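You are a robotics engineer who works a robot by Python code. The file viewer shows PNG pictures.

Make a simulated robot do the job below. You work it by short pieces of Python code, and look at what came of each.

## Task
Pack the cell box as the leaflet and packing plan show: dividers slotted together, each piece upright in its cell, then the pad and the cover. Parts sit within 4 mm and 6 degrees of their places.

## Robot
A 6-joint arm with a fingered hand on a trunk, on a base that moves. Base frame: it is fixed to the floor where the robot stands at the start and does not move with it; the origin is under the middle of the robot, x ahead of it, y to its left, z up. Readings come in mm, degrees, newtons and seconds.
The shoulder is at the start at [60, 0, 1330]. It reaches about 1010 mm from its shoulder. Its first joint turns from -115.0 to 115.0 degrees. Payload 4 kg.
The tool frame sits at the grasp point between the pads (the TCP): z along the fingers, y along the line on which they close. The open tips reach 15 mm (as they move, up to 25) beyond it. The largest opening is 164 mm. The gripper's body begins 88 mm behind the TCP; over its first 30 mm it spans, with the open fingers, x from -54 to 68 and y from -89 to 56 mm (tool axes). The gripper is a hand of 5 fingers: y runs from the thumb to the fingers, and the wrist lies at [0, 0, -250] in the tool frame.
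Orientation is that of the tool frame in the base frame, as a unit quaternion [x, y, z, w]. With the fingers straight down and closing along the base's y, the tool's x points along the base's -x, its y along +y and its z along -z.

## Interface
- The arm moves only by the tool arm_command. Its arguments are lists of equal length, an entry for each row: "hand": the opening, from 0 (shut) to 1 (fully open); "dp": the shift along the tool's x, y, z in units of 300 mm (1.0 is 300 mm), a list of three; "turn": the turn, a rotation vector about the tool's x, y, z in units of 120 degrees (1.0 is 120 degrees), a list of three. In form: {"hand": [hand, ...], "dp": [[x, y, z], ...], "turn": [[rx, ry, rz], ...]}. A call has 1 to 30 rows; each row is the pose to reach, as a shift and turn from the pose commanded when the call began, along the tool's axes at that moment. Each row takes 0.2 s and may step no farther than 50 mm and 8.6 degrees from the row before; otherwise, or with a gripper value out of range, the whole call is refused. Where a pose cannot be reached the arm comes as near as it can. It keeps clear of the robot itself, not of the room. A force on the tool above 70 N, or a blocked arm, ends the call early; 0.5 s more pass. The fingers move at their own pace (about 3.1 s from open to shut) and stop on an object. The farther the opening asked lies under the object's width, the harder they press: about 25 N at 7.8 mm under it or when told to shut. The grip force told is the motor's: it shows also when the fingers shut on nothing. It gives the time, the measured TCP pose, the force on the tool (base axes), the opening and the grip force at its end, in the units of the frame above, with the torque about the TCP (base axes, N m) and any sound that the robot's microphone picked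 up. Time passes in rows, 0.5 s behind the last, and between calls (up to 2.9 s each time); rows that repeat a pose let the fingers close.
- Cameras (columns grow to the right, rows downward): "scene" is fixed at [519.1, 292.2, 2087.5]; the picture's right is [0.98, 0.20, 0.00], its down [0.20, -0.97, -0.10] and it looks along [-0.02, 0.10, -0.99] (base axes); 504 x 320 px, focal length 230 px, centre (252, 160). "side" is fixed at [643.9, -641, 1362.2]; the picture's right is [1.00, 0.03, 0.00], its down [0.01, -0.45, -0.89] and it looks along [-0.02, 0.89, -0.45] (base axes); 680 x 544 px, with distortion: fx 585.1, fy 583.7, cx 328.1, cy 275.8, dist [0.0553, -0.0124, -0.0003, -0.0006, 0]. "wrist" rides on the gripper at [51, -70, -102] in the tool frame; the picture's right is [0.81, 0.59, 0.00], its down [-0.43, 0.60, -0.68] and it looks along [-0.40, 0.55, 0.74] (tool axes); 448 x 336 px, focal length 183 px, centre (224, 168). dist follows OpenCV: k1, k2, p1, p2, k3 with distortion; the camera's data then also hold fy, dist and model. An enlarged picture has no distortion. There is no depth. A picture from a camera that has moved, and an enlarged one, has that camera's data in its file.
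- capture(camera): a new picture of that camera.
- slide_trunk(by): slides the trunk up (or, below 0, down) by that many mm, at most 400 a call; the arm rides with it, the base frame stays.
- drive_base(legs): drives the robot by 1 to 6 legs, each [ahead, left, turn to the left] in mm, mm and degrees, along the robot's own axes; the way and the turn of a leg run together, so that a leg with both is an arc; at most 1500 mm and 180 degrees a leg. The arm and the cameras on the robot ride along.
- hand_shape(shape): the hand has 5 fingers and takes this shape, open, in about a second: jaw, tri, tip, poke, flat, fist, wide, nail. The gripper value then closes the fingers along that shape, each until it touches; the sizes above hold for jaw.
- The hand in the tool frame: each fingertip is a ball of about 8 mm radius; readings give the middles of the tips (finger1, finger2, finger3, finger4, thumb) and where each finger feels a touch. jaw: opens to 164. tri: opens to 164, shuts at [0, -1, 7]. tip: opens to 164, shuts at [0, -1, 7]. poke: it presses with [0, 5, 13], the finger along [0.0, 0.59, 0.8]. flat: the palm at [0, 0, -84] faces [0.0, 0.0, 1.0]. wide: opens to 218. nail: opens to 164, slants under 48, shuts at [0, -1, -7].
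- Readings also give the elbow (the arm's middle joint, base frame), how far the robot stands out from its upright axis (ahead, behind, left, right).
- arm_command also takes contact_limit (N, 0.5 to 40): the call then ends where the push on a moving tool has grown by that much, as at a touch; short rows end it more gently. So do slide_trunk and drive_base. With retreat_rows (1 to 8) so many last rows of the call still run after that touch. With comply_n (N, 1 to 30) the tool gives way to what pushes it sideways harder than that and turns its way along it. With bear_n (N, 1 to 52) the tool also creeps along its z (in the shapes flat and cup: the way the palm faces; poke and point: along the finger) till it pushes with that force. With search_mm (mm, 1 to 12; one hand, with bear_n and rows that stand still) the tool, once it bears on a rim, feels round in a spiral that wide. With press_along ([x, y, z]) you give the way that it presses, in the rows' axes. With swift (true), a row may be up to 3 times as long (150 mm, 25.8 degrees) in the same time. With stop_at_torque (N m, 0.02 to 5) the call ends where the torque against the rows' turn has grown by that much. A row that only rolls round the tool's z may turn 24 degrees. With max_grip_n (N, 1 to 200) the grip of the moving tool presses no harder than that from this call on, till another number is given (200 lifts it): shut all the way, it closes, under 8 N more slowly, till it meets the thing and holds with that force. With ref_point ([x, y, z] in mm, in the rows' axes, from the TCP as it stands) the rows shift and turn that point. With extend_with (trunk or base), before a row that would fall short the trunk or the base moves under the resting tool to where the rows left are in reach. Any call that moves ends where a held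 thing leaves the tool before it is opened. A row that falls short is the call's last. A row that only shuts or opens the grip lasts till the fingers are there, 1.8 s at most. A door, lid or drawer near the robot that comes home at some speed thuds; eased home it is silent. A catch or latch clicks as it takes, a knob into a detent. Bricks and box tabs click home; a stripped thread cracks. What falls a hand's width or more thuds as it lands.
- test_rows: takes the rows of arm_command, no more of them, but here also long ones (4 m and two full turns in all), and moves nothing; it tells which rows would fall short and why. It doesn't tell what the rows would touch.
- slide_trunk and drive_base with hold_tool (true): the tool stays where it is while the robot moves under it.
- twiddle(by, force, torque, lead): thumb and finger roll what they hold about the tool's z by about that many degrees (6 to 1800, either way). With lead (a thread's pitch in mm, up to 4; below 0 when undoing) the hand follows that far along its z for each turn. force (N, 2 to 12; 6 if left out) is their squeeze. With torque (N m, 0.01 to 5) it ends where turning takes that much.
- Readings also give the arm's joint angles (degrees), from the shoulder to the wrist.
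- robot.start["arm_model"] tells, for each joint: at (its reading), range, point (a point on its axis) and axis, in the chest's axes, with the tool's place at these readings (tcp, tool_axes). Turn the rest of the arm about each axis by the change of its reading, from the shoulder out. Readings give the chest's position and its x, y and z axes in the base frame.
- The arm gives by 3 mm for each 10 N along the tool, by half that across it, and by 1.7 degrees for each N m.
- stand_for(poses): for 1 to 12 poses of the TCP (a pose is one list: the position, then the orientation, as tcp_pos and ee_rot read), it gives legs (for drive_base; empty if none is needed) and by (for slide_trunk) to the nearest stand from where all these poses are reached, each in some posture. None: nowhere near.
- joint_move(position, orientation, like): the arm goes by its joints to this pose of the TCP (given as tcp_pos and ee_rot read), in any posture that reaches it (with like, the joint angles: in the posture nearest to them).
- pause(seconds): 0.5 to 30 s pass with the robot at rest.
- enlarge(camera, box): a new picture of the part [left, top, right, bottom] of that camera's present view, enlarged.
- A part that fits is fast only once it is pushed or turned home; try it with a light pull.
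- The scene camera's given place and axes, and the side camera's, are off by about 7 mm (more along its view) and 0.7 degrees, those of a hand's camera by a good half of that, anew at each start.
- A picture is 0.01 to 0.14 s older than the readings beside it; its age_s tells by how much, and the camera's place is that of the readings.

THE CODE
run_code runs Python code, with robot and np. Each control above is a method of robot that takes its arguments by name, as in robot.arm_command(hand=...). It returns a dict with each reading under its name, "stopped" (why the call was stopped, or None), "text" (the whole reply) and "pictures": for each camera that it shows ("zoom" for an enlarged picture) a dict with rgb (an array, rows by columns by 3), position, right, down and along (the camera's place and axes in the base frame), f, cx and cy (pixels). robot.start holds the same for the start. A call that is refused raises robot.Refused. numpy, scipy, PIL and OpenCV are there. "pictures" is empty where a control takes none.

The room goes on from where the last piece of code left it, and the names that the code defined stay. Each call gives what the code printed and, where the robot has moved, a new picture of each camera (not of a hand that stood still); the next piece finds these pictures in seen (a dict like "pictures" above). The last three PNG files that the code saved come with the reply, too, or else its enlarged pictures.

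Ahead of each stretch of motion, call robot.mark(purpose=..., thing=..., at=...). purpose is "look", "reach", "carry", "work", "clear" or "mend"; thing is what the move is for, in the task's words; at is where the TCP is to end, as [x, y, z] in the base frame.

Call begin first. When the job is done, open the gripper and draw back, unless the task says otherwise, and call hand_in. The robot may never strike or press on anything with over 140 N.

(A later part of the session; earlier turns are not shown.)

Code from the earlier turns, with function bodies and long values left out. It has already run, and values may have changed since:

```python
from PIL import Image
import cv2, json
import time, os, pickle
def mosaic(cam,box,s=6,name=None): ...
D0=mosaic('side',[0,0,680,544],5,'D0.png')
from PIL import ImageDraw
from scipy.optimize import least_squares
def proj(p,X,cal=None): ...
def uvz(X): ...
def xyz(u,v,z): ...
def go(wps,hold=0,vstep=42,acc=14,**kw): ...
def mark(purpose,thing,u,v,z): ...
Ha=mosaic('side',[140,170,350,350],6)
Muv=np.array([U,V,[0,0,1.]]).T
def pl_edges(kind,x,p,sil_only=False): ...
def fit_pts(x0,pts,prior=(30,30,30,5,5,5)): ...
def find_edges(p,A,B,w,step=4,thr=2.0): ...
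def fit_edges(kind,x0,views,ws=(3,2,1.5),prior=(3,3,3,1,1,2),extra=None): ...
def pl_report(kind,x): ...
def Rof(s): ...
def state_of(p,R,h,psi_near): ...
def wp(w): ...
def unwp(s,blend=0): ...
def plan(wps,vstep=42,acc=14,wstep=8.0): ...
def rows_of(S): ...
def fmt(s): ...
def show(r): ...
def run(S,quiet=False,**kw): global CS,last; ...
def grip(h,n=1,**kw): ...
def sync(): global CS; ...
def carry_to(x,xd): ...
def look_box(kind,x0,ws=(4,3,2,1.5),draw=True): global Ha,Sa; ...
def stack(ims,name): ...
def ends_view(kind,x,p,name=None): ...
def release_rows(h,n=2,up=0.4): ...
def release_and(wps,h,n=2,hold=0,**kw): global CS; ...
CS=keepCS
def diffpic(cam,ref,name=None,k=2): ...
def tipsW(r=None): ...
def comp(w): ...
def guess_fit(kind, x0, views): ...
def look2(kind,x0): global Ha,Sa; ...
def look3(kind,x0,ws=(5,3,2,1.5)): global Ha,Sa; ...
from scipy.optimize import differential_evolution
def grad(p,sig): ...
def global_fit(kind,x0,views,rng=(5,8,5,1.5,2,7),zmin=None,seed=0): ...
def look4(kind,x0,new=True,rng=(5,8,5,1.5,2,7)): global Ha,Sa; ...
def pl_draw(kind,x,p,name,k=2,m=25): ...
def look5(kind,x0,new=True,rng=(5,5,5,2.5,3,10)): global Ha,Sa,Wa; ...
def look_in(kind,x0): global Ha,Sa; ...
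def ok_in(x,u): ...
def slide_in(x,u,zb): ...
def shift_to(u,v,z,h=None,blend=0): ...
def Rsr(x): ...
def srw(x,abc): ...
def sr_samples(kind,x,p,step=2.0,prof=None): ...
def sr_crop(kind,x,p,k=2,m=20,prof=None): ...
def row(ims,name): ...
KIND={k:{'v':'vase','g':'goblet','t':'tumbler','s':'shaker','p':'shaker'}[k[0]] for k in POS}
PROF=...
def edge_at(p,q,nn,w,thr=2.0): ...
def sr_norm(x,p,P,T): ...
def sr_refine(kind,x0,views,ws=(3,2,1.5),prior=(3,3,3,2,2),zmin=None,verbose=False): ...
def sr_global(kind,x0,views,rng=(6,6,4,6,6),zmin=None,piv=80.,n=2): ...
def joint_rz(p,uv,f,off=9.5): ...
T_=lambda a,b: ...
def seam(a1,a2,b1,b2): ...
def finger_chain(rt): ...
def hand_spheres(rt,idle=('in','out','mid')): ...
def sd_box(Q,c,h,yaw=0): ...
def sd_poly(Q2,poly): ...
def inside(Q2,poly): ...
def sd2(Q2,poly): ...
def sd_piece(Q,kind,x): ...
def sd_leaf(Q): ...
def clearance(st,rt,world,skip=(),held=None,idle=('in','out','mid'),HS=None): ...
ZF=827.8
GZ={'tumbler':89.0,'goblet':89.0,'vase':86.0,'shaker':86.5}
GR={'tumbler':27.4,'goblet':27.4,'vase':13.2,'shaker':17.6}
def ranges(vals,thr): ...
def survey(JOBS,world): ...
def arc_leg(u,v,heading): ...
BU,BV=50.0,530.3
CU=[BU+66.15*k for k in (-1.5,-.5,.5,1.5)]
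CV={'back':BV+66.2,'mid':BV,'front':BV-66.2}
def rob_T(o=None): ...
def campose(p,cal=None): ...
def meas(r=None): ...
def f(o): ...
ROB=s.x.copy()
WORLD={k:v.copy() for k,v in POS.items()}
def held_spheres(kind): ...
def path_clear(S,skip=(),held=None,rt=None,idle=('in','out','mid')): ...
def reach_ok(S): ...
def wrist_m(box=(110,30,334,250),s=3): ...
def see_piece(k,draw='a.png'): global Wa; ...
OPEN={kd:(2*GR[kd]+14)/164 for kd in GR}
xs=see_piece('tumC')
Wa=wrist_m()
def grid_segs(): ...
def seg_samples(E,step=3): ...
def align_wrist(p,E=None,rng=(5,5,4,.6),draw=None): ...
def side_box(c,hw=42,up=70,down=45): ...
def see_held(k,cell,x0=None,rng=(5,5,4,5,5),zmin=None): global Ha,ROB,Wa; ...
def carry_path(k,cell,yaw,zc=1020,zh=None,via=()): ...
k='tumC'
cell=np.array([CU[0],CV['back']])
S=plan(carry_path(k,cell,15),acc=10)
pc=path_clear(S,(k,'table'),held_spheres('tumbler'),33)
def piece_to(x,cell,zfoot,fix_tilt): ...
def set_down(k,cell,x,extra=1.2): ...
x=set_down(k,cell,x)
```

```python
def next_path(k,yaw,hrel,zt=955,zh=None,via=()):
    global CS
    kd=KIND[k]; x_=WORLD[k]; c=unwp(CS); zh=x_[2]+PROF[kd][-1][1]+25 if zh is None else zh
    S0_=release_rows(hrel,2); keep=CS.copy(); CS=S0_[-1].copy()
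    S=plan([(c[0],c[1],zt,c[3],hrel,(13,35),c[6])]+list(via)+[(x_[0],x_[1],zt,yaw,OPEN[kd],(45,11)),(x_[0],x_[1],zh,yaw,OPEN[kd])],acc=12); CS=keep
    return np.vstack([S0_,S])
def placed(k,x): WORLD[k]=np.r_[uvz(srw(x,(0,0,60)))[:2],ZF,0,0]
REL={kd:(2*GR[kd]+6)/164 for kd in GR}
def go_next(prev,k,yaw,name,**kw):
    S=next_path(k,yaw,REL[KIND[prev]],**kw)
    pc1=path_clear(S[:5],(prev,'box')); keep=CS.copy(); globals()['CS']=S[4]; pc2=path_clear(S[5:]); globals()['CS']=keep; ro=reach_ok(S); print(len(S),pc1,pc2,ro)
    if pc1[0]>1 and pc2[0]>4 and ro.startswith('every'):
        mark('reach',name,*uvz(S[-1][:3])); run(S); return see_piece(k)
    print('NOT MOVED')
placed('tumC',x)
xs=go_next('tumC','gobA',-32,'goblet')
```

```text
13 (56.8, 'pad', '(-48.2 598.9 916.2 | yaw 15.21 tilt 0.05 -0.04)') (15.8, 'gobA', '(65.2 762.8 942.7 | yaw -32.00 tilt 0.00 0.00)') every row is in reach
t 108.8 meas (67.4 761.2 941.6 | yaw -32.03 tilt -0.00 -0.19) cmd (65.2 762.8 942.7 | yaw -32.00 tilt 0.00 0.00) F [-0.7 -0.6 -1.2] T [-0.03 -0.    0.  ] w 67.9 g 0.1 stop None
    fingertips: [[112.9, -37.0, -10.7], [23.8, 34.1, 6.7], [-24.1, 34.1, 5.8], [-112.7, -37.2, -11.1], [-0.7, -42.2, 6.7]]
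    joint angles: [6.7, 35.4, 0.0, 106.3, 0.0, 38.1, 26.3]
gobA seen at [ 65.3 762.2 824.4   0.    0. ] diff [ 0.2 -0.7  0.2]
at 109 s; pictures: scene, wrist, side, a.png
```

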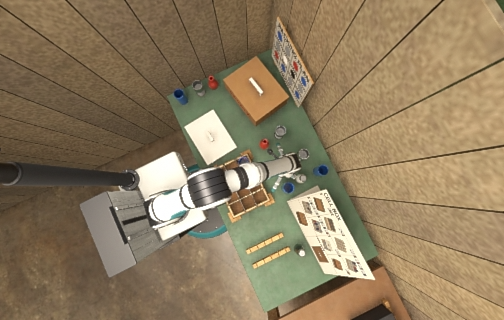

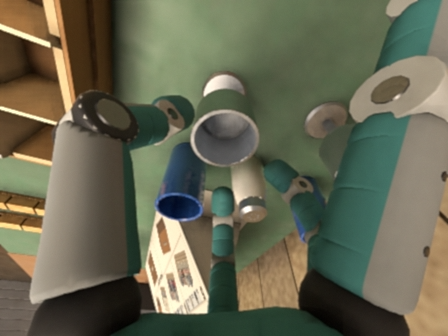

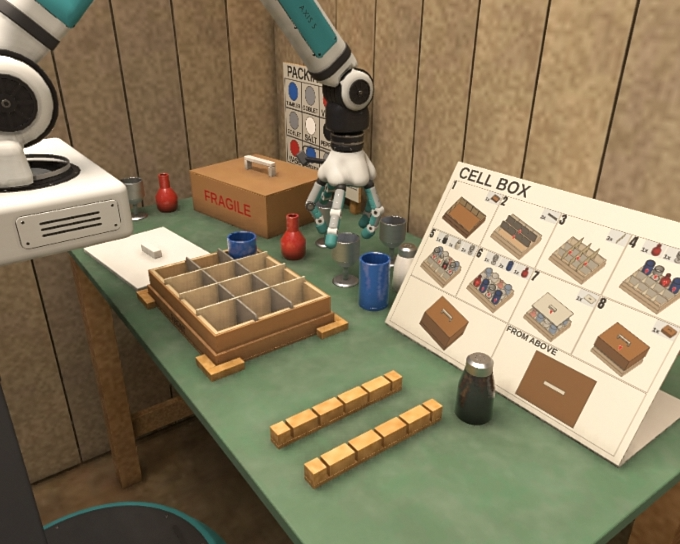

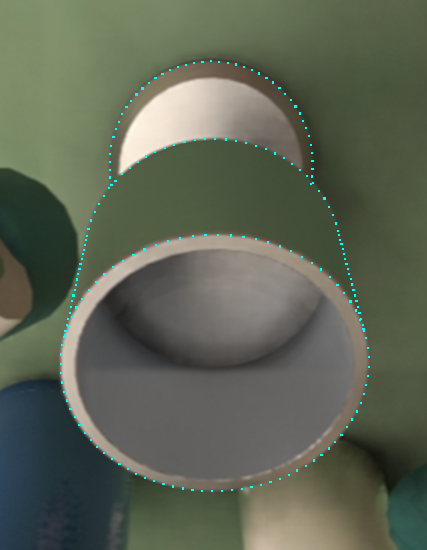

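```python
def best_yaw(k,cell,near,span=12):
    kd=KIND[k]; HS=hand_spheres(GR[kd]+8+1); ys=np.arange(near-span,near+span+1,1.0)
    v_=[clearance(wp((cell[0],cell[1],ZF+GZ[kd],y,0)),0,WORLD,(k,'box'),HS=HS) for y in ys]; i=int(np.argmax([a for a,_ in v_])); print('yaw',ys[i],v_[i]); return float(ys[i])
def pick(k,xs,name,force=14):
    kd=KIND[k]; z=WORLD[k][2]+GZ[kd]
    mark('reach',name,xs[0],xs[1],z)
    go([shift_to(xs[0],xs[1],z+0.4)],vstep=25,acc=10,quiet=True)
    r=grip(max(0,(2*GR[kd]-11)/164),1,max_grip_n=force)
    tl=[l for l in r['text'].split('\n') if l.startswith('touch')]
    return bool(tl) and tl[0].count('[')==4 and r['grasp_force']>0.7*force and abs(r['width']-2*GR[kd])<7
def carry(k,cell,yaw,name,**kw):
    S=plan(carry_path(k,cell,yaw,**kw),acc=10); pc=path_clear(S,(k,'table'),held_spheres(KIND[k]),GR[KIND[k]]+5.5); ro=reach_ok(S); print(len(S),pc,ro)
    if pc[0]>3 and ro.startswith('every'):
        mark('carry',name,cell[0],cell[1],ZF+GZ[KIND[k]]); run(S); return see_held(k,cell)
    print('NOT MOVED')
k='gobA'; cell=np.array([CU[1],CV['back']]); yw=best_yaw(k,cell,-47)
if pick(k,xs,'goblet'): x=carry(k,cell,yw,'goblet',zc=1005)
```

```text
yaw -47.0 (np.float64(7.9801466196552155), 'tumC')
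t 111.0 meas (64.7 761.6 913.7 | yaw -32.06 tilt 0.03 -0.14) cmd (63.1 763.8 914.7 | yaw -32.00 tilt 0.00 0.00) F [-0.2 -0.1  0.4] T [-0.02  0.01 -0.02] w 52.6 g 14.4 stop None
    mean force: [0.21, -0.17, 0.18]
    fingertips: [[111.9, -35.5, -9.8], [20.5, 27.9, 6.0], [-19.1, 26.7, 5.6], [-112.3, -36.4, -9.9], [-0.3, -32.1, 5.4]]
    touch: [-, [17.2, 21.5, 5.3], [-16.3, 21.8, 5.8], -, [-0.1, -26.0, 6.3]]
    joint angles: [6.5, 38.7, 0.0, 105.9, -0.1, 35.2, 26.6]
12 (7.4, 'box', '(15.3 598.7 990.9 | yaw -47.00 tilt 0.00 0.00)') every row is in reach
t 113.9 meas (16.8 595.5 989.5 | yaw -46.88 tilt 0.05 0.10) cmd (15.3 598.7 990.9 | yaw -47.00 tilt 0.00 0.00) F [ 0.5  0.5 -1.9] T [-0.01 -0.02 -0.01] w 52.3 g 13.9 stop None
    fingertips: [[89.5, -29.1, 4.7], [18.9, 26.7, 5.7], [-18.9, 25.9, 6.5], [-88.5, -29.5, 5.2], [-0.3, -32.1, 5.4]]
    touch: [-, [15.8, 22.2, 6.2], [-16.4, 21.5, 5.5], -, [0.0, -26.1, 5.8]]
    joint angles: [1.4, 10.4, 0.0, 137.4, 0.5, 32.0, 46.0]
n [226, 229] med 0.35
ROB [-3.22 -0.02 -1.04  0.03] TCP (15.4 597.7 989.2 | yaw -46.88 tilt 0.05 0.10)
gobA foot [ 15.1 598.  899.9] tilt [ 0.1 -0. ] | foot-cell [-1.8  1.5] top-cell [-1.9  1.3]
at 114 s; pictures: scene, wrist, side, a.png
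```

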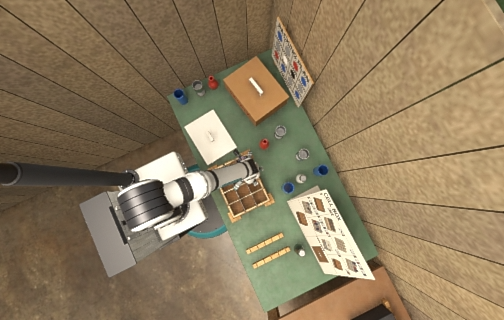

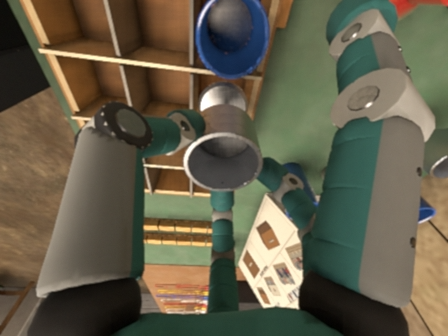

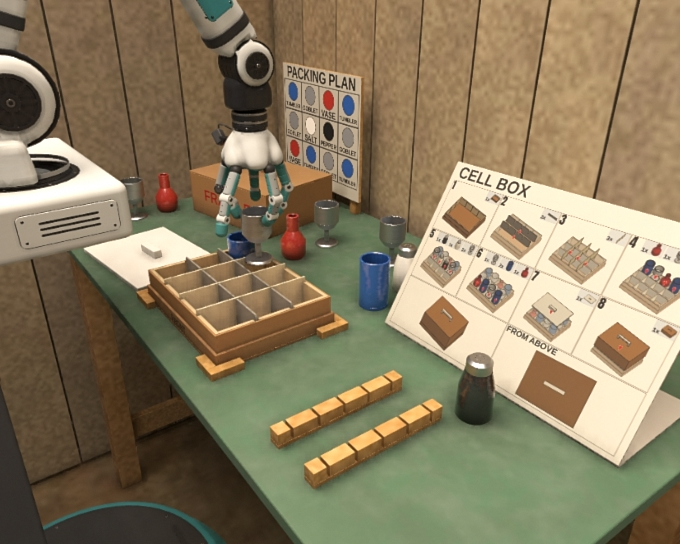

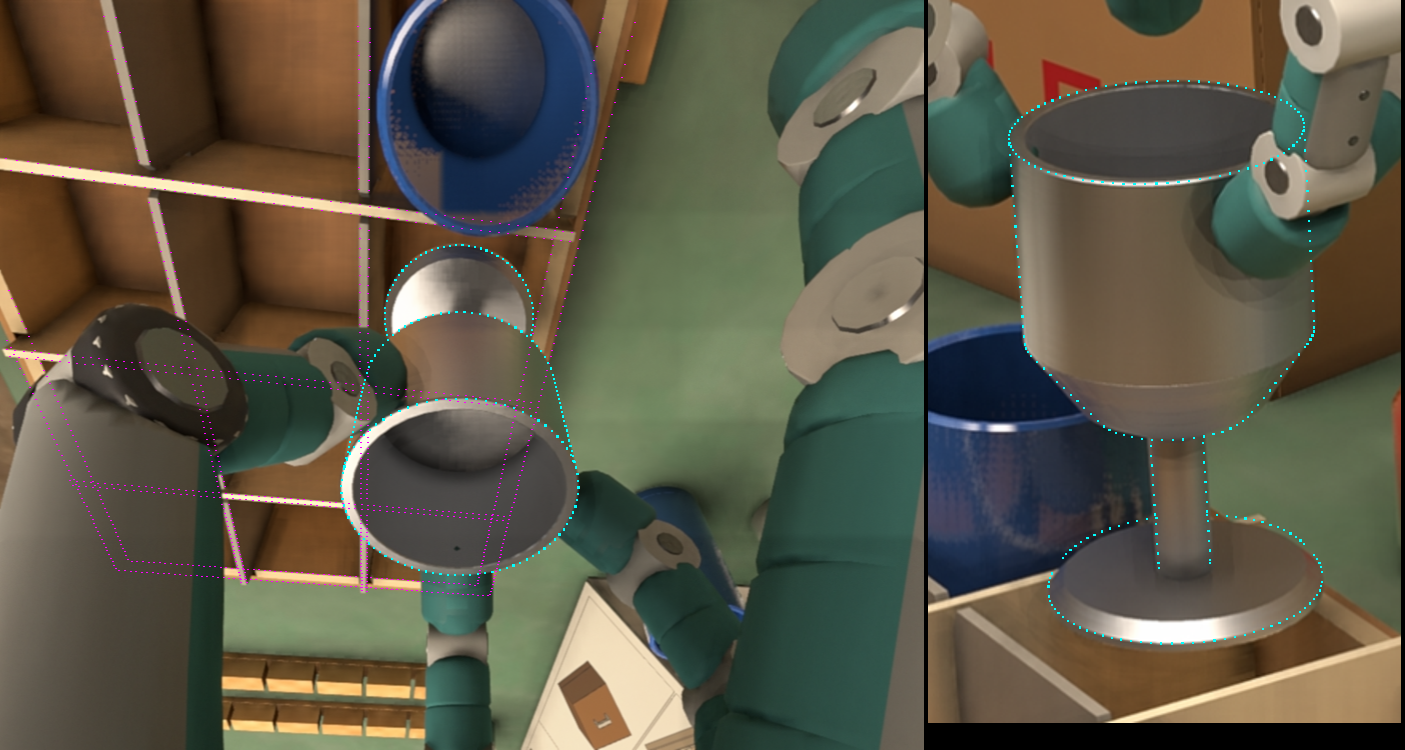

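```python
def good(x,cell): 
    c_=uvz(srw(x,(0,0,70)))[:2]-cell; return np.hypot(*c_)<2.6 and x[2]<ZF+2.5 and np.hypot(*x[3:5])<3
x=set_down(k,cell,x); os.replace('a.png','b.png')
if good(x,cell):
    placed(k,x); xs=go_next(k,'vase1',10,'vase')
```

```text
t 117.9 meas (16.1 596.0 919.3 | yaw -46.92 tilt 0.06 0.21) cmd (16.1 596.0 919.3 | yaw -46.92 tilt 0.06 0.21) F [-0.5 -0.6 -1.2] T [-0.01  0.01  0.01] w 52.1 g 14.1 stop stopped in row 16: the force on the tool changed by as much as was asked; the commanded pose now lies on the row's line, as far along as the tool got
    fingertips: [[89.5, -29.1, 4.7], [18.9, 26.7, 5.7], [-19.2, 26.1, 4.8], [-88.5, -29.5, 5.2], [-0.3, -32.1, 5.4]]
    touch: [-, [15.9, 22.1, 6.0], [-16.2, 21.4, 5.8], -, [-0.7, -26.7, 5.8]]
    joint angles: [1.7, 22.0, 0.0, 137.1, 0.8, 20.7, 45.4]
    stopped in row 16: the force on the tool changed by as much as was asked; the commanded pose now lies on the row's line, as far along as the tool got
foot by dead reckoning [ 15.6 596.3 830. ]
n [129, 86] med 0.31
ROB [-1.53  0.46 -1.41  0.11] TCP (17.7 596.4 918.9 | yaw -46.84 tilt 0.05 0.21)
gobA foot [ 17.2 595.1 829.6] tilt [-0.8  0.1] | foot-cell [ 0.2 -1.4] top-cell [ 0.3 -0.1]
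14 (7.8, 'tumC', '(16.1 596.0 919.7 | yaw -46.92 tilt 0.06 0.21)') (15.8, 'vase1', '(-99.0 744.6 942.3 | yaw 10.00 tilt 0.00 0.00)') every row is in reach
t 122.0 meas (-96.1 746.2 942.3 | yaw 9.77 tilt 0.07 -0.09) cmd (-99.0 744.6 942.3 | yaw 10.00 tilt 0.00 0.00) F [-0.2  0.5 -0.2] T [ 0.02  0.01 -0.02] w 40.8 g 0.0 stop None
    fingertips: [[112.2, -36.3, -11.0], [16.8, 21.3, 6.2], [-15.9, 22.4, 5.9], [-109.1, -35.9, -8.1], [0.2, -26.3, 5.2]]
    joint angles: [-11.6, 34.6, 0.0, 107.8, 0.0, 37.5, 2.7]
vase1 seen at [-96.7 745.  824.6   0.    0. ] diff [2.3 0.4 1. ]
at 122 s; pictures: scene, wrist, side, b.png, a.png
```

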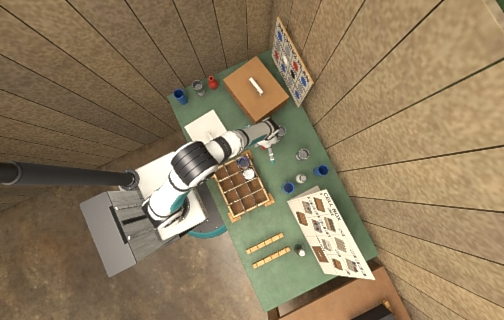

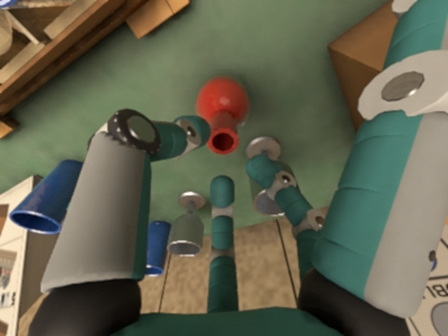

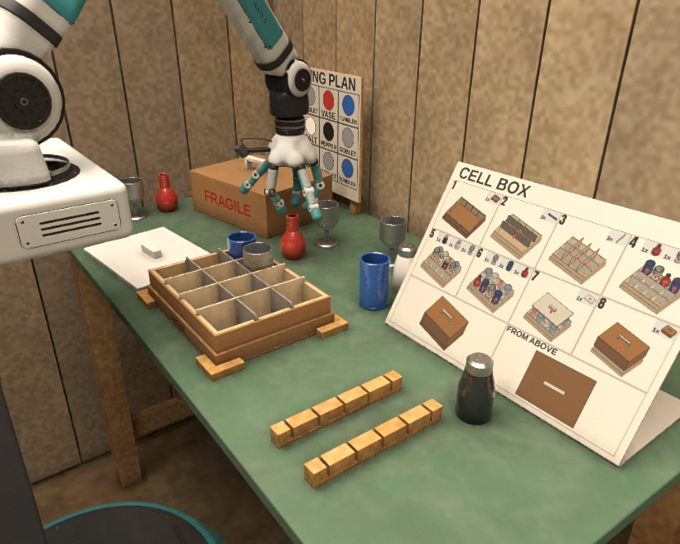

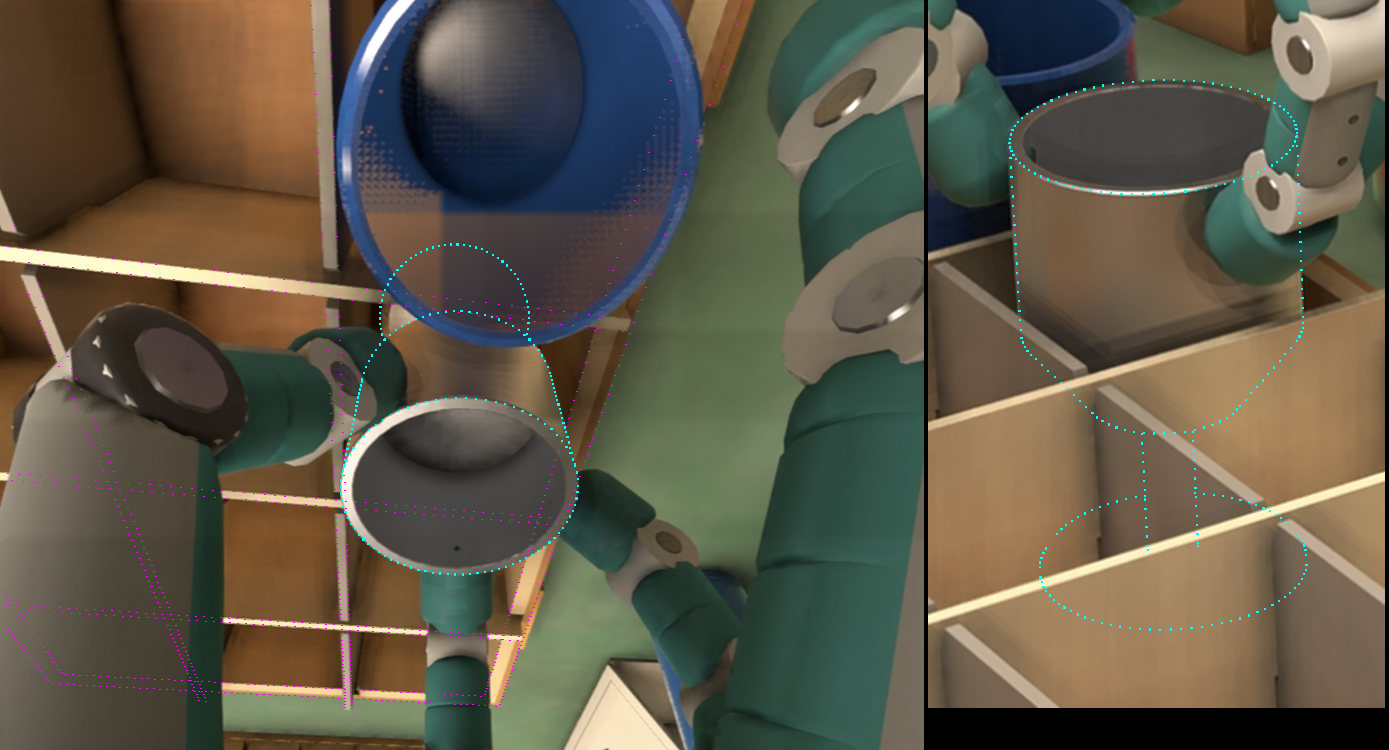

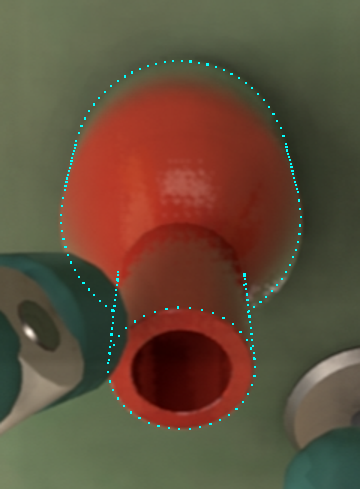

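```python
k='vase1'; cell=np.array([CU[2],CV['back']]); yw=best_yaw(k,cell,15)
if pick(k,xs,'vase'): x=carry(k,cell,yw,'vase',zc=1005,via=[(65,680,1005,yw,CS[4],45)])
```

```text
yaw 12.0 (np.float64(9.132207204423413), 'gobA')
t 124.5 meas (-98.2 744.8 906.6 | yaw 9.80 tilt -0.04 -0.03) cmd (-99.6 743.4 910.1 | yaw 10.00 tilt 0.00 0.00) F [ 0.4 -0.2 -0.3] T [-0.01 -0.01  0.01] w 24.7 g 11.5 stop None
    mean force: [0.45, 0.02, 0.04]
    fingertips: [[102.6, -33.3, -2.0], [11.2, 15.4, 5.4], [-10.6, 14.1, 5.9], [-102.4, -33.3, -2.6], [0.7, -17.2, 5.7]]
    touch: [-, [6.9, 10.7, 5.6], [-7.1, 10.9, 5.9], -, [0.1, -11.0, 4.7]]
    joint angles: [-11.7, 38.5, 0.0, 107.5, 0.1, 33.9, 2.9]
14 (7.7, 'gobA', '(78.7 610.2 1002.1 | yaw 12.00 tilt 0.00 0.00)') every row is in reach
t 127.7 meas (83.0 597.0 989.2 | yaw 11.66 tilt -0.05 -0.37) cmd (81.7 595.1 990.4 | yaw 12.00 tilt 0.00 0.00) F [ 0.3  0.5 -1.6] T [ 0.01  0.   -0.01] w 23.8 g 14.2 stop None
    fingertips: [[88.7, -28.7, 6.2], [11.2, 15.4, 5.4], [-10.6, 14.1, 5.9], [-89.6, -28.6, 5.0], [0.7, -17.2, 5.7]]
    touch: [-, [7.0, 10.9, 4.6], [-6.8, 10.9, 6.6], -, [0.2, -10.7, 4.9]]
    joint angles: [11.8, 10.8, 0.0, 136.6, -0.6, 32.5, -21.9]
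n [179, 133] med 0.53
ROB [-2.23 -1.51 -0.32  0.02] TCP (82.4 595.0 990.2 | yaw 11.57 tilt -0.05 -0.37)
vase1 foot [ 82.4 594.3 905.5] tilt [-1.3  0.6] | foot-cell [-0.7 -2.2] top-cell [ 0.3 -0. ]
at 128 s; pictures: scene, wrist, side, a.png
```

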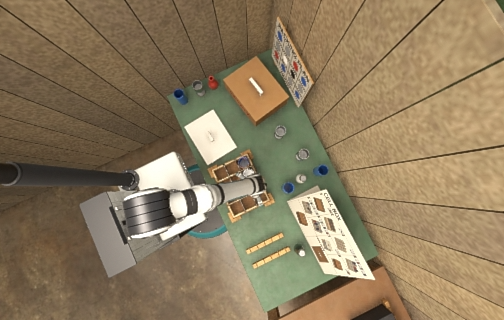

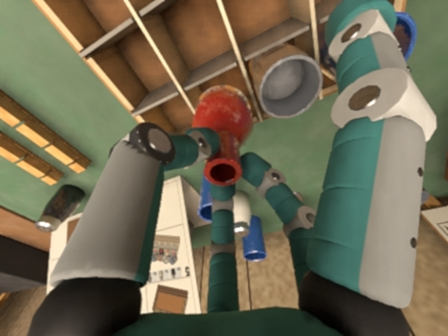

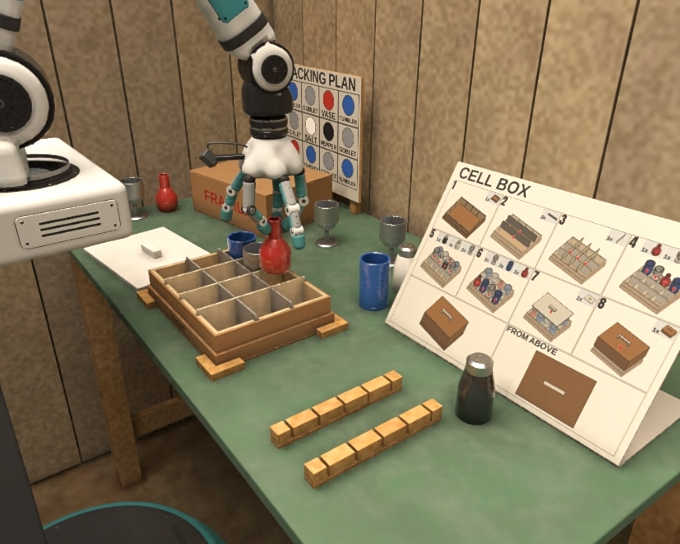

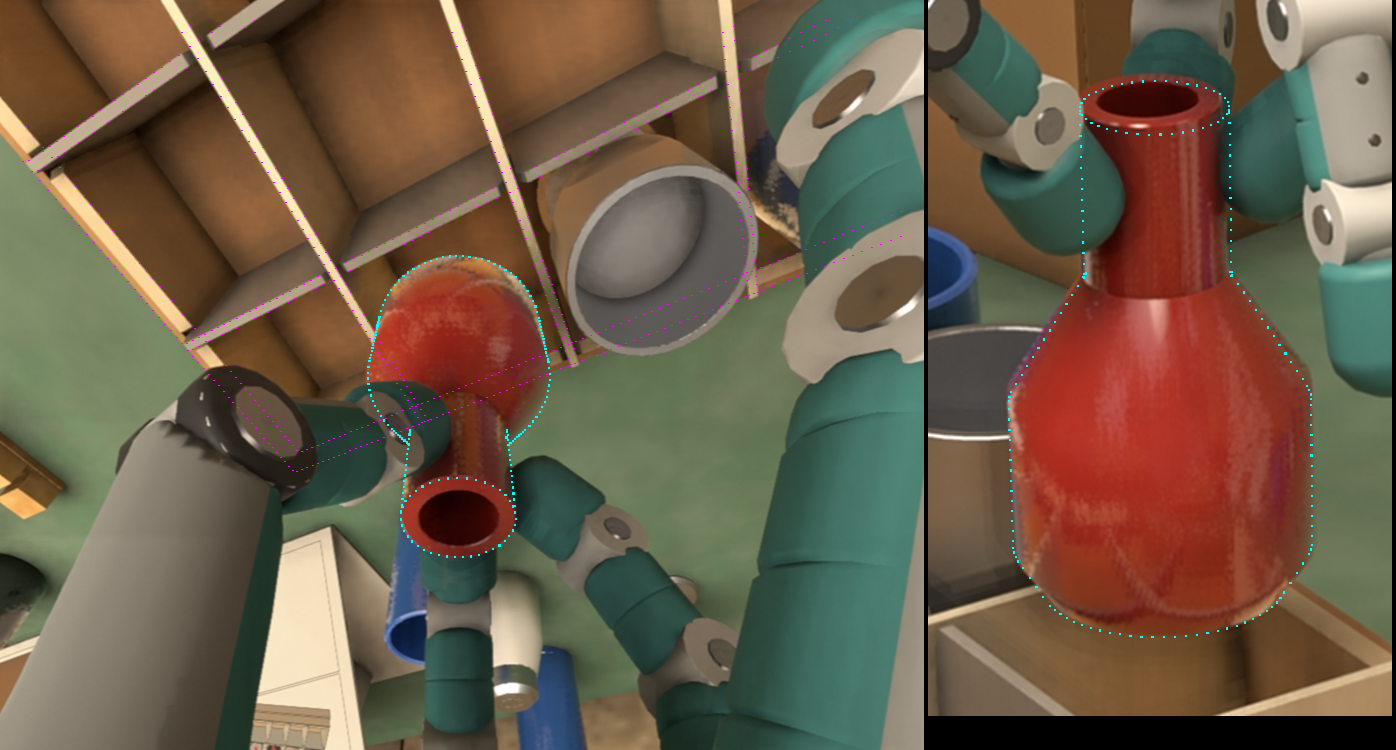

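```python
x=set_down(k,cell,x); os.replace('a.png','b.png')
if good(x,cell):
    placed(k,x); xs=go_next(k,'tumB',36,'tumbler',via=[(120,800,955,30,0.36,60)])
```

```text
t 131.9 meas (83.7 594.2 913.6 | yaw 11.65 tilt 1.17 -0.89) cmd (83.7 594.2 913.6 | yaw 11.65 tilt 1.17 -0.89) F [ 0.7 -0.1  1.2] T [-0.02  0.   -0.01] w 23.7 g 14.2 stop stopped in row 17: the force on the tool changed by as much as was asked; the commanded pose now lies on the row's line, as far along as the tool got
    fingertips: [[88.7, -28.7, 6.2], [11.3, 14.6, 5.9], [-10.3, 14.6, 6.1], [-89.6, -28.6, 5.0], [-0.1, -15.4, 5.3]]
    touch: [-, [6.1, 10.9, 5.5], [-7.3, 11.1, 6.3], -, [0.1, -10.6, 5.2]]
    joint angles: [11.8, 23.1, 0.0, 136.9, -1.3, 18.6, -21.3]
    stopped in row 17: the force on the tool changed by as much as was asked; the commanded pose now lies on the row's line, as far along as the tool got
foot by dead reckoning [ 84.4 595.3 828.9]
n [63, 48] med 0.26
ROB [-2.94 -0.42 -0.87 -0.08] TCP (83.1 595.2 913.1 | yaw 11.56 tilt 1.17 -0.90)
vase1 foot [ 83.2 594.8 829.3] tilt [-0.6  0.2] | foot-cell [ 0.2 -1.7] top-cell [ 0.5 -0.7]
16 (8.0, 'gobA', '(83.7 594.2 914.0 | yaw 11.65 tilt 1.17 -0.89)') (-22.1, 'leaflet', '(130.9 835.7 955.0 | yaw 31.24 tilt 0.02 -0.02)') every row is in reach
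NOT MOVED
at 132 s; pictures: scene, wrist, side, b.png
```

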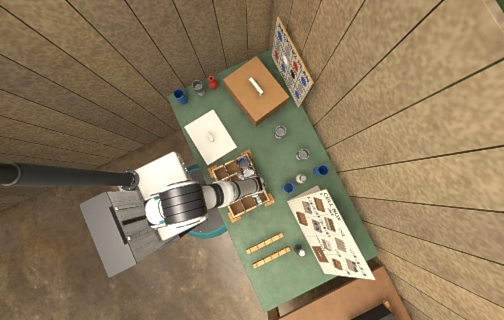

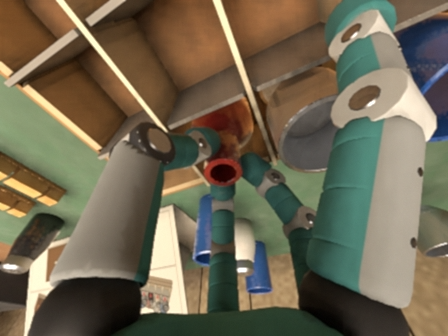

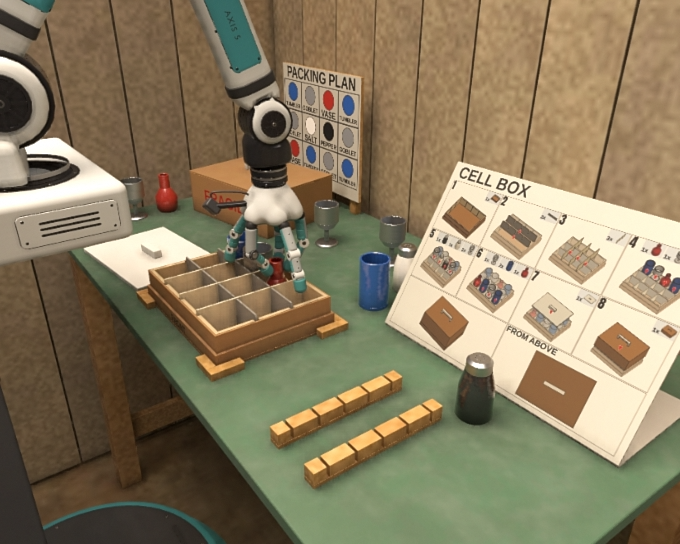

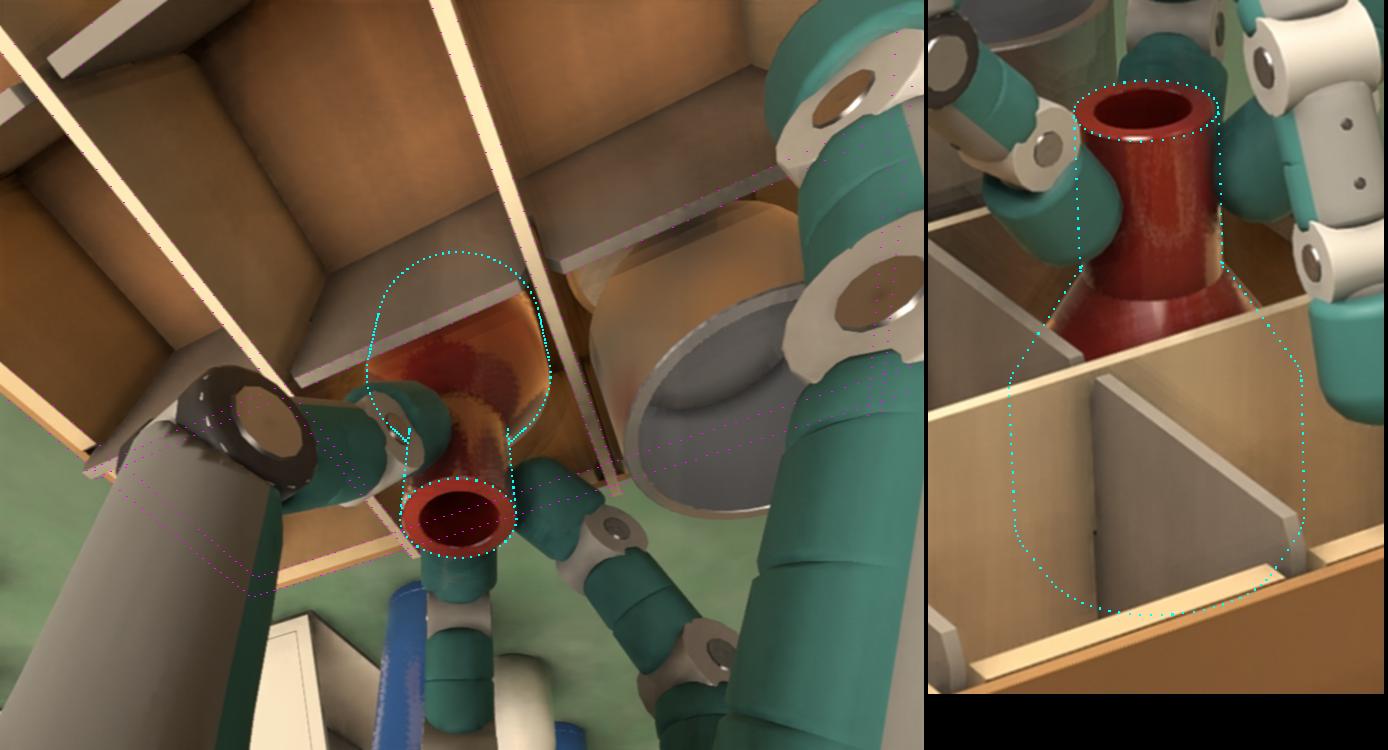

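```python
def try_next(prev,k,yaw,**kw):
    S=next_path(k,yaw,REL[KIND[prev]],**kw); keep=CS.copy(); globals()['CS']=S[4]; pc2=path_clear(S[5:],(k,)); globals()['CS']=keep; print(yaw,kw,len(S),pc2)
for yw_,via in [(36,[(80,940,955,36,0.40,(110,50))]),(36,[(70,945,955,36,0.40,(90,50))]),(-52,[(125,880,955,-52,0.40,70)]),(-52,[(110,890,955,-52,0.40,70)])]:
    try_next('vase1','tumB',yw_,via=via)
```

```text
36 {'via': [(80, 940, 955, 36, 0.4, (110, 50))]} 17 (18.1, 'vase1', '(83.3 635.3 954.7 | yaw 14.54 tilt 1.03 -0.79)')
36 {'via': [(70, 945, 955, 36, 0.4, (90, 50))]} 18 (17.7, 'vase1', '(82.3 629.6 954.4 | yaw 14.11 tilt 1.05 -0.80)')
-52 {'via': [(125, 880, 955, -52, 0.4, 70)]} 17 (17.8, 'vase1', '(88.8 629.8 954.5 | yaw 3.72 tilt 1.03 -0.78)')
-52 {'via': [(110, 890, 955, -52, 0.4, 70)]} 17 (17.8, 'vase1', '(87.0 630.8 954.6 | yaw 3.77 tilt 1.03 -0.78)')
at 132 s; pictures: none, as the robot has not moved
```

```python
xs=go_next('vase1','tumB',36,'tumbler',via=[(80,940,955,36,0.40,(110,50))])
```

```text
17 (8.0, 'gobA', '(83.7 594.2 914.0 | yaw 11.65 tilt 1.17 -0.89)') (15.8, 'tumB', '(164.0 949.9 942.2 | yaw 36.00 tilt 0.00 0.00)') every row is in reach
t 137.0 meas (162.0 952.2 939.5 | yaw 35.95 tilt 0.03 0.08) cmd (164.0 949.9 942.2 | yaw 36.00 tilt 0.00 0.00) F [ 1.1 -0.5 -0.1] T [-0.03 -0.    0.  ] w 67.2 g 0.2 stop None
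    fingertips: [[112.9, -37.1, -11.2], [25.3, 33.6, 7.2], [-24.8, 33.3, 7.2], [-111.9, -35.7, -9.6], [0.3, -42.7, 6.9]]
    joint angles: [12.9, 65.5, 0.0, 50.1, 0.3, 64.3, -48.2]
tumB seen at [164.9 949.1 823.4   0.   -0. ] diff [ 0.9 -0.8 -0.4]
at 137 s; pictures: scene, wrist, side, a.png
```

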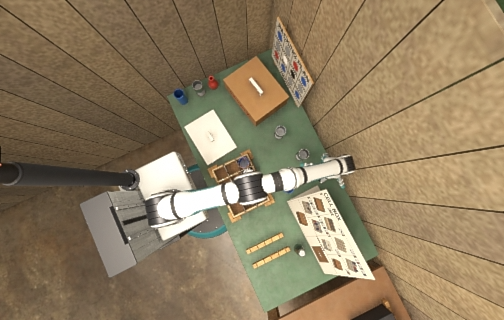

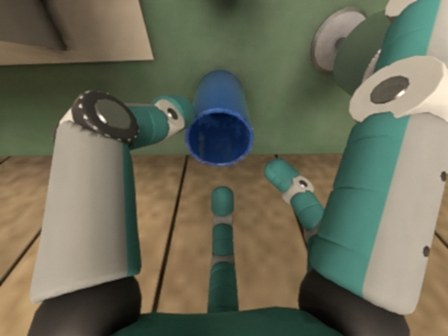

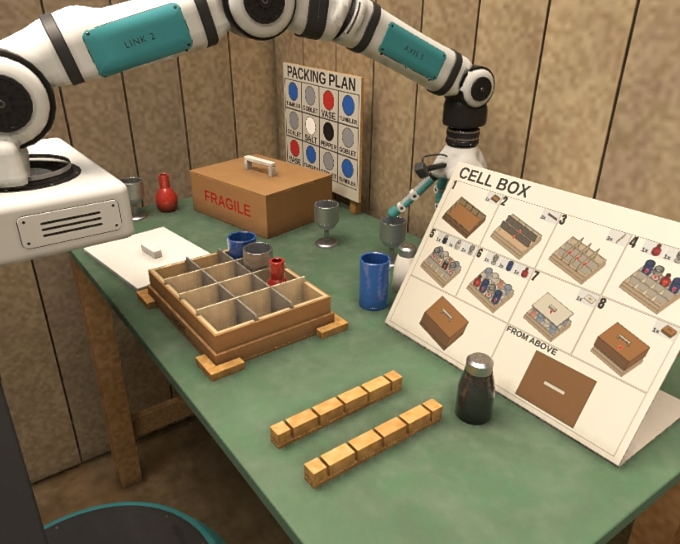

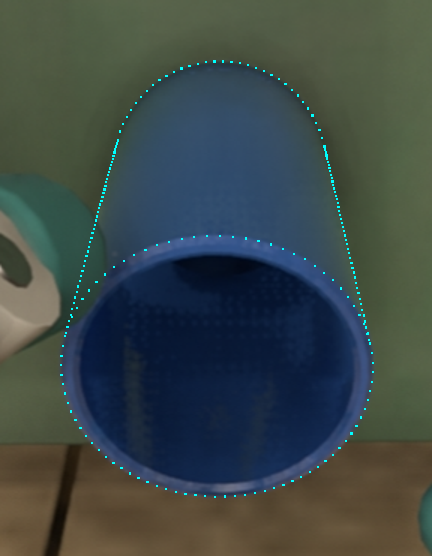

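```python
k='tumB'; cell=np.array([CU[3],CV['back']]); yw=best_yaw(k,cell,18,8)
if pick(k,xs,'tumbler'): x=carry(k,cell,yw,'tumbler',zc=1022,via=[(85,925,1022,34,CS[4],(40,60)),(95,790,1022,25,CS[4],60)])
```

```text
yaw 11.0 (np.float64(22.17875347656204), 'vase1')
t 139.3 meas (165.3 949.7 914.4 | yaw 36.00 tilt 0.06 0.17) cmd (166.9 946.8 916.0 | yaw 36.00 tilt 0.00 0.00) F [-0.2 -1.1 -0.4] T [-0.01  0.02 -0.01] w 53.0 g 14.3 stop None
    mean force: [-0.11, 0.05, -0.31]
    fingertips: [[101.2, -32.9, -2.6], [20.6, 27.7, 6.3], [-18.7, 26.9, 7.0], [-100.7, -33.1, -0.5], [-0.6, -31.9, 6.1]]
    touch: [-, [15.4, 23.8, 6.7], [-15.4, 21.7, 6.3], -, [-0.5, -26.6, 6.3]]
    joint angles: [13.2, 67.4, 0.0, 50.3, 0.3, 62.2, -48.5]
18 (7.8, 'box', '(150.8 593.6 991.3 | yaw 11.00 tilt 0.00 0.00)') every row is in reach
t 143.3 meas (148.2 595.1 990.7 | yaw 11.03 tilt 0.06 -0.05) cmd (150.8 593.6 991.3 | yaw 11.00 tilt 0.00 0.00) F [ 0.5  0.6 -1.6] T [-0.02 -0.03  0.01] w 52.1 g 13.0 stop None
    fingertips: [[88.6, -29.3, 5.1], [18.9, 27.2, 6.2], [-18.5, 27.6, 6.0], [-88.3, -28.7, 5.1], [-0.6, -31.9, 6.1]]
    touch: [-, [15.2, 22.9, 5.6], [-16.3, 22.9, 5.8], -, [-1.5, -26.8, 6.6]]
    joint angles: [22.1, 12.9, 0.0, 133.5, 0.1, 33.5, -32.4]
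n [224, 214] med 0.37
ROB [-1.46 -0.58 -0.32  0.02] TCP (149.6 595.1 991.2 | yaw 11.12 tilt 0.06 -0.05)
tumB foot [150.  594.5 900.4] tilt [-0.2  0.1] | foot-cell [ 0.8 -2. ] top-cell [ 1.  -1.7]
at 143 s; pictures: scene, wrist, side, a.png
```

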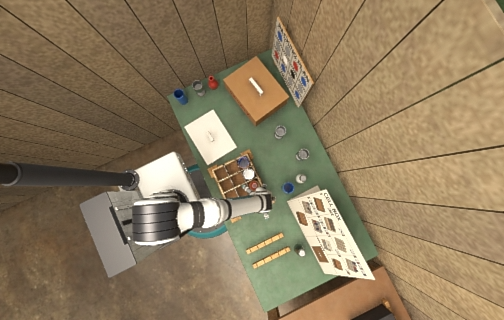

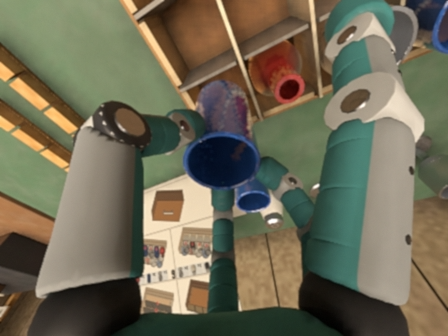

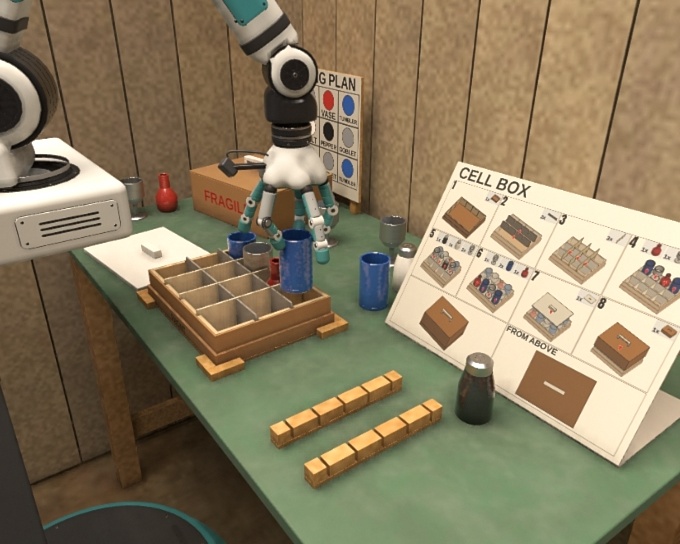

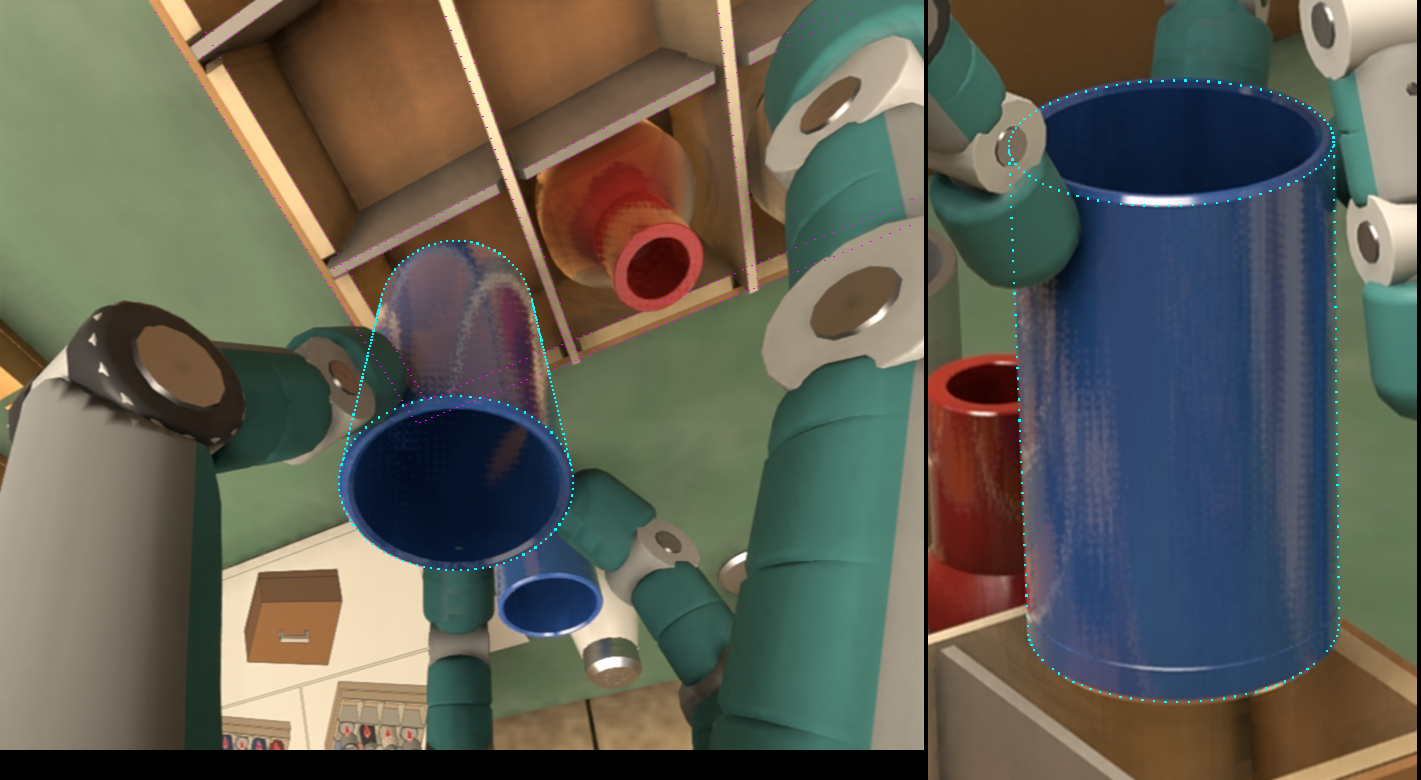

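```python
x=set_down(k,cell,x)
if good(x,cell): placed(k,x)
print('--- A'); survey([('gobB','mid',3),('pepper','mid',2),('salt','mid',1),('gobC','mid',0)],WORLD)
print('--- B'); survey([('pepper','mid',2),('gobB','mid',3),('salt','mid',1),('gobC','mid',0)],WORLD)
```

```text
t 147.3 meas (149.5 596.5 920.3 | yaw 11.02 tilt 0.18 -0.02) cmd (149.5 596.5 920.3 | yaw 11.02 tilt 0.18 -0.02) F [-0.5 -0.4  0. ] T [-0.03 -0.    0.  ] w 52.6 g 14.0 stop stopped in row 16: the force on the tool changed by as much as was asked; the commanded pose now lies on the row's line, as far along as the tool got
    fingertips: [[88.6, -29.3, 5.1], [18.9, 27.2, 6.2], [-18.5, 27.6, 6.0], [-88.3, -28.7, 5.1], [-0.6, -31.9, 6.1]]
    touch: [-, [14.6, 22.8, 5.9], [-14.3, 23.5, 6.6], -, [-1.0, -26.7, 6.6]]
    joint angles: [22.0, 24.1, 0.0, 132.8, 0.1, 22.9, -32.2]
    stopped in row 16: the force on the tool changed by as much as was asked; the commanded pose now lies on the row's line, as far along as the tool got
foot by dead reckoning [149.9 596.  829.5]
n [108, 100] med 0.44
ROB [-1.7  -0.09 -0.64  0.05] TCP (149.2 597.1 920.0 | yaw 11.04 tilt 0.18 -0.02)
tumB foot [149.1 597.8 829. ] tilt [0.5 0.5] | foot-cell [-0.1  1.3] top-cell [0.6 0.4]
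--- A
gobB mid 3 
   pick -180..-30(57@-55) 5..115(56@35) 150..175(55@175) 
   place -140..-135(6@-135) -80..-80(4@-80) 75..80(7@80) 135..135(6@135)
pepper mid 2 
   pick -180..-150(46@-180) -65..65(52@0) 150..175(44@175) 
   place -90..-90(4@-90) -15..-10(8@-10)
salt mid 1 
   pick -105..-95(11@-100) 
   place -135..-135(5@-135) 80..80(5@80)
gobC mid 0 
   pick -115..-45(49@-90) 30..170(58@100) 
   place -80..-75(7@-80) 135..140(7@135)
--- B
pepper mid 2 
   pick -180..-150(46@-180) -65..65(52@0) 150..175(44@175) 
   place -125..-115(7@-125) -100..-90(8@-95) -25..25(16@0) 90..100(8@95) 115..125(8@120)
gobB mid 3 
   pick -180..-30(57@-55) 5..115(56@35) 150..175(55@175) 
   place -140..-135(6@-135) 75..80(7@80)
salt mid 1 
   pick -105..-95(11@-100) 
   place -135..-135(5@-135) 80..80(5@80)
gobC mid 0 
   pick -115..-45(49@-90) 30..170(58@100) 
   place -80..-75(7@-80) 135..140(7@135)
at 147 s; pictures: scene, wrist, side, a.png
```

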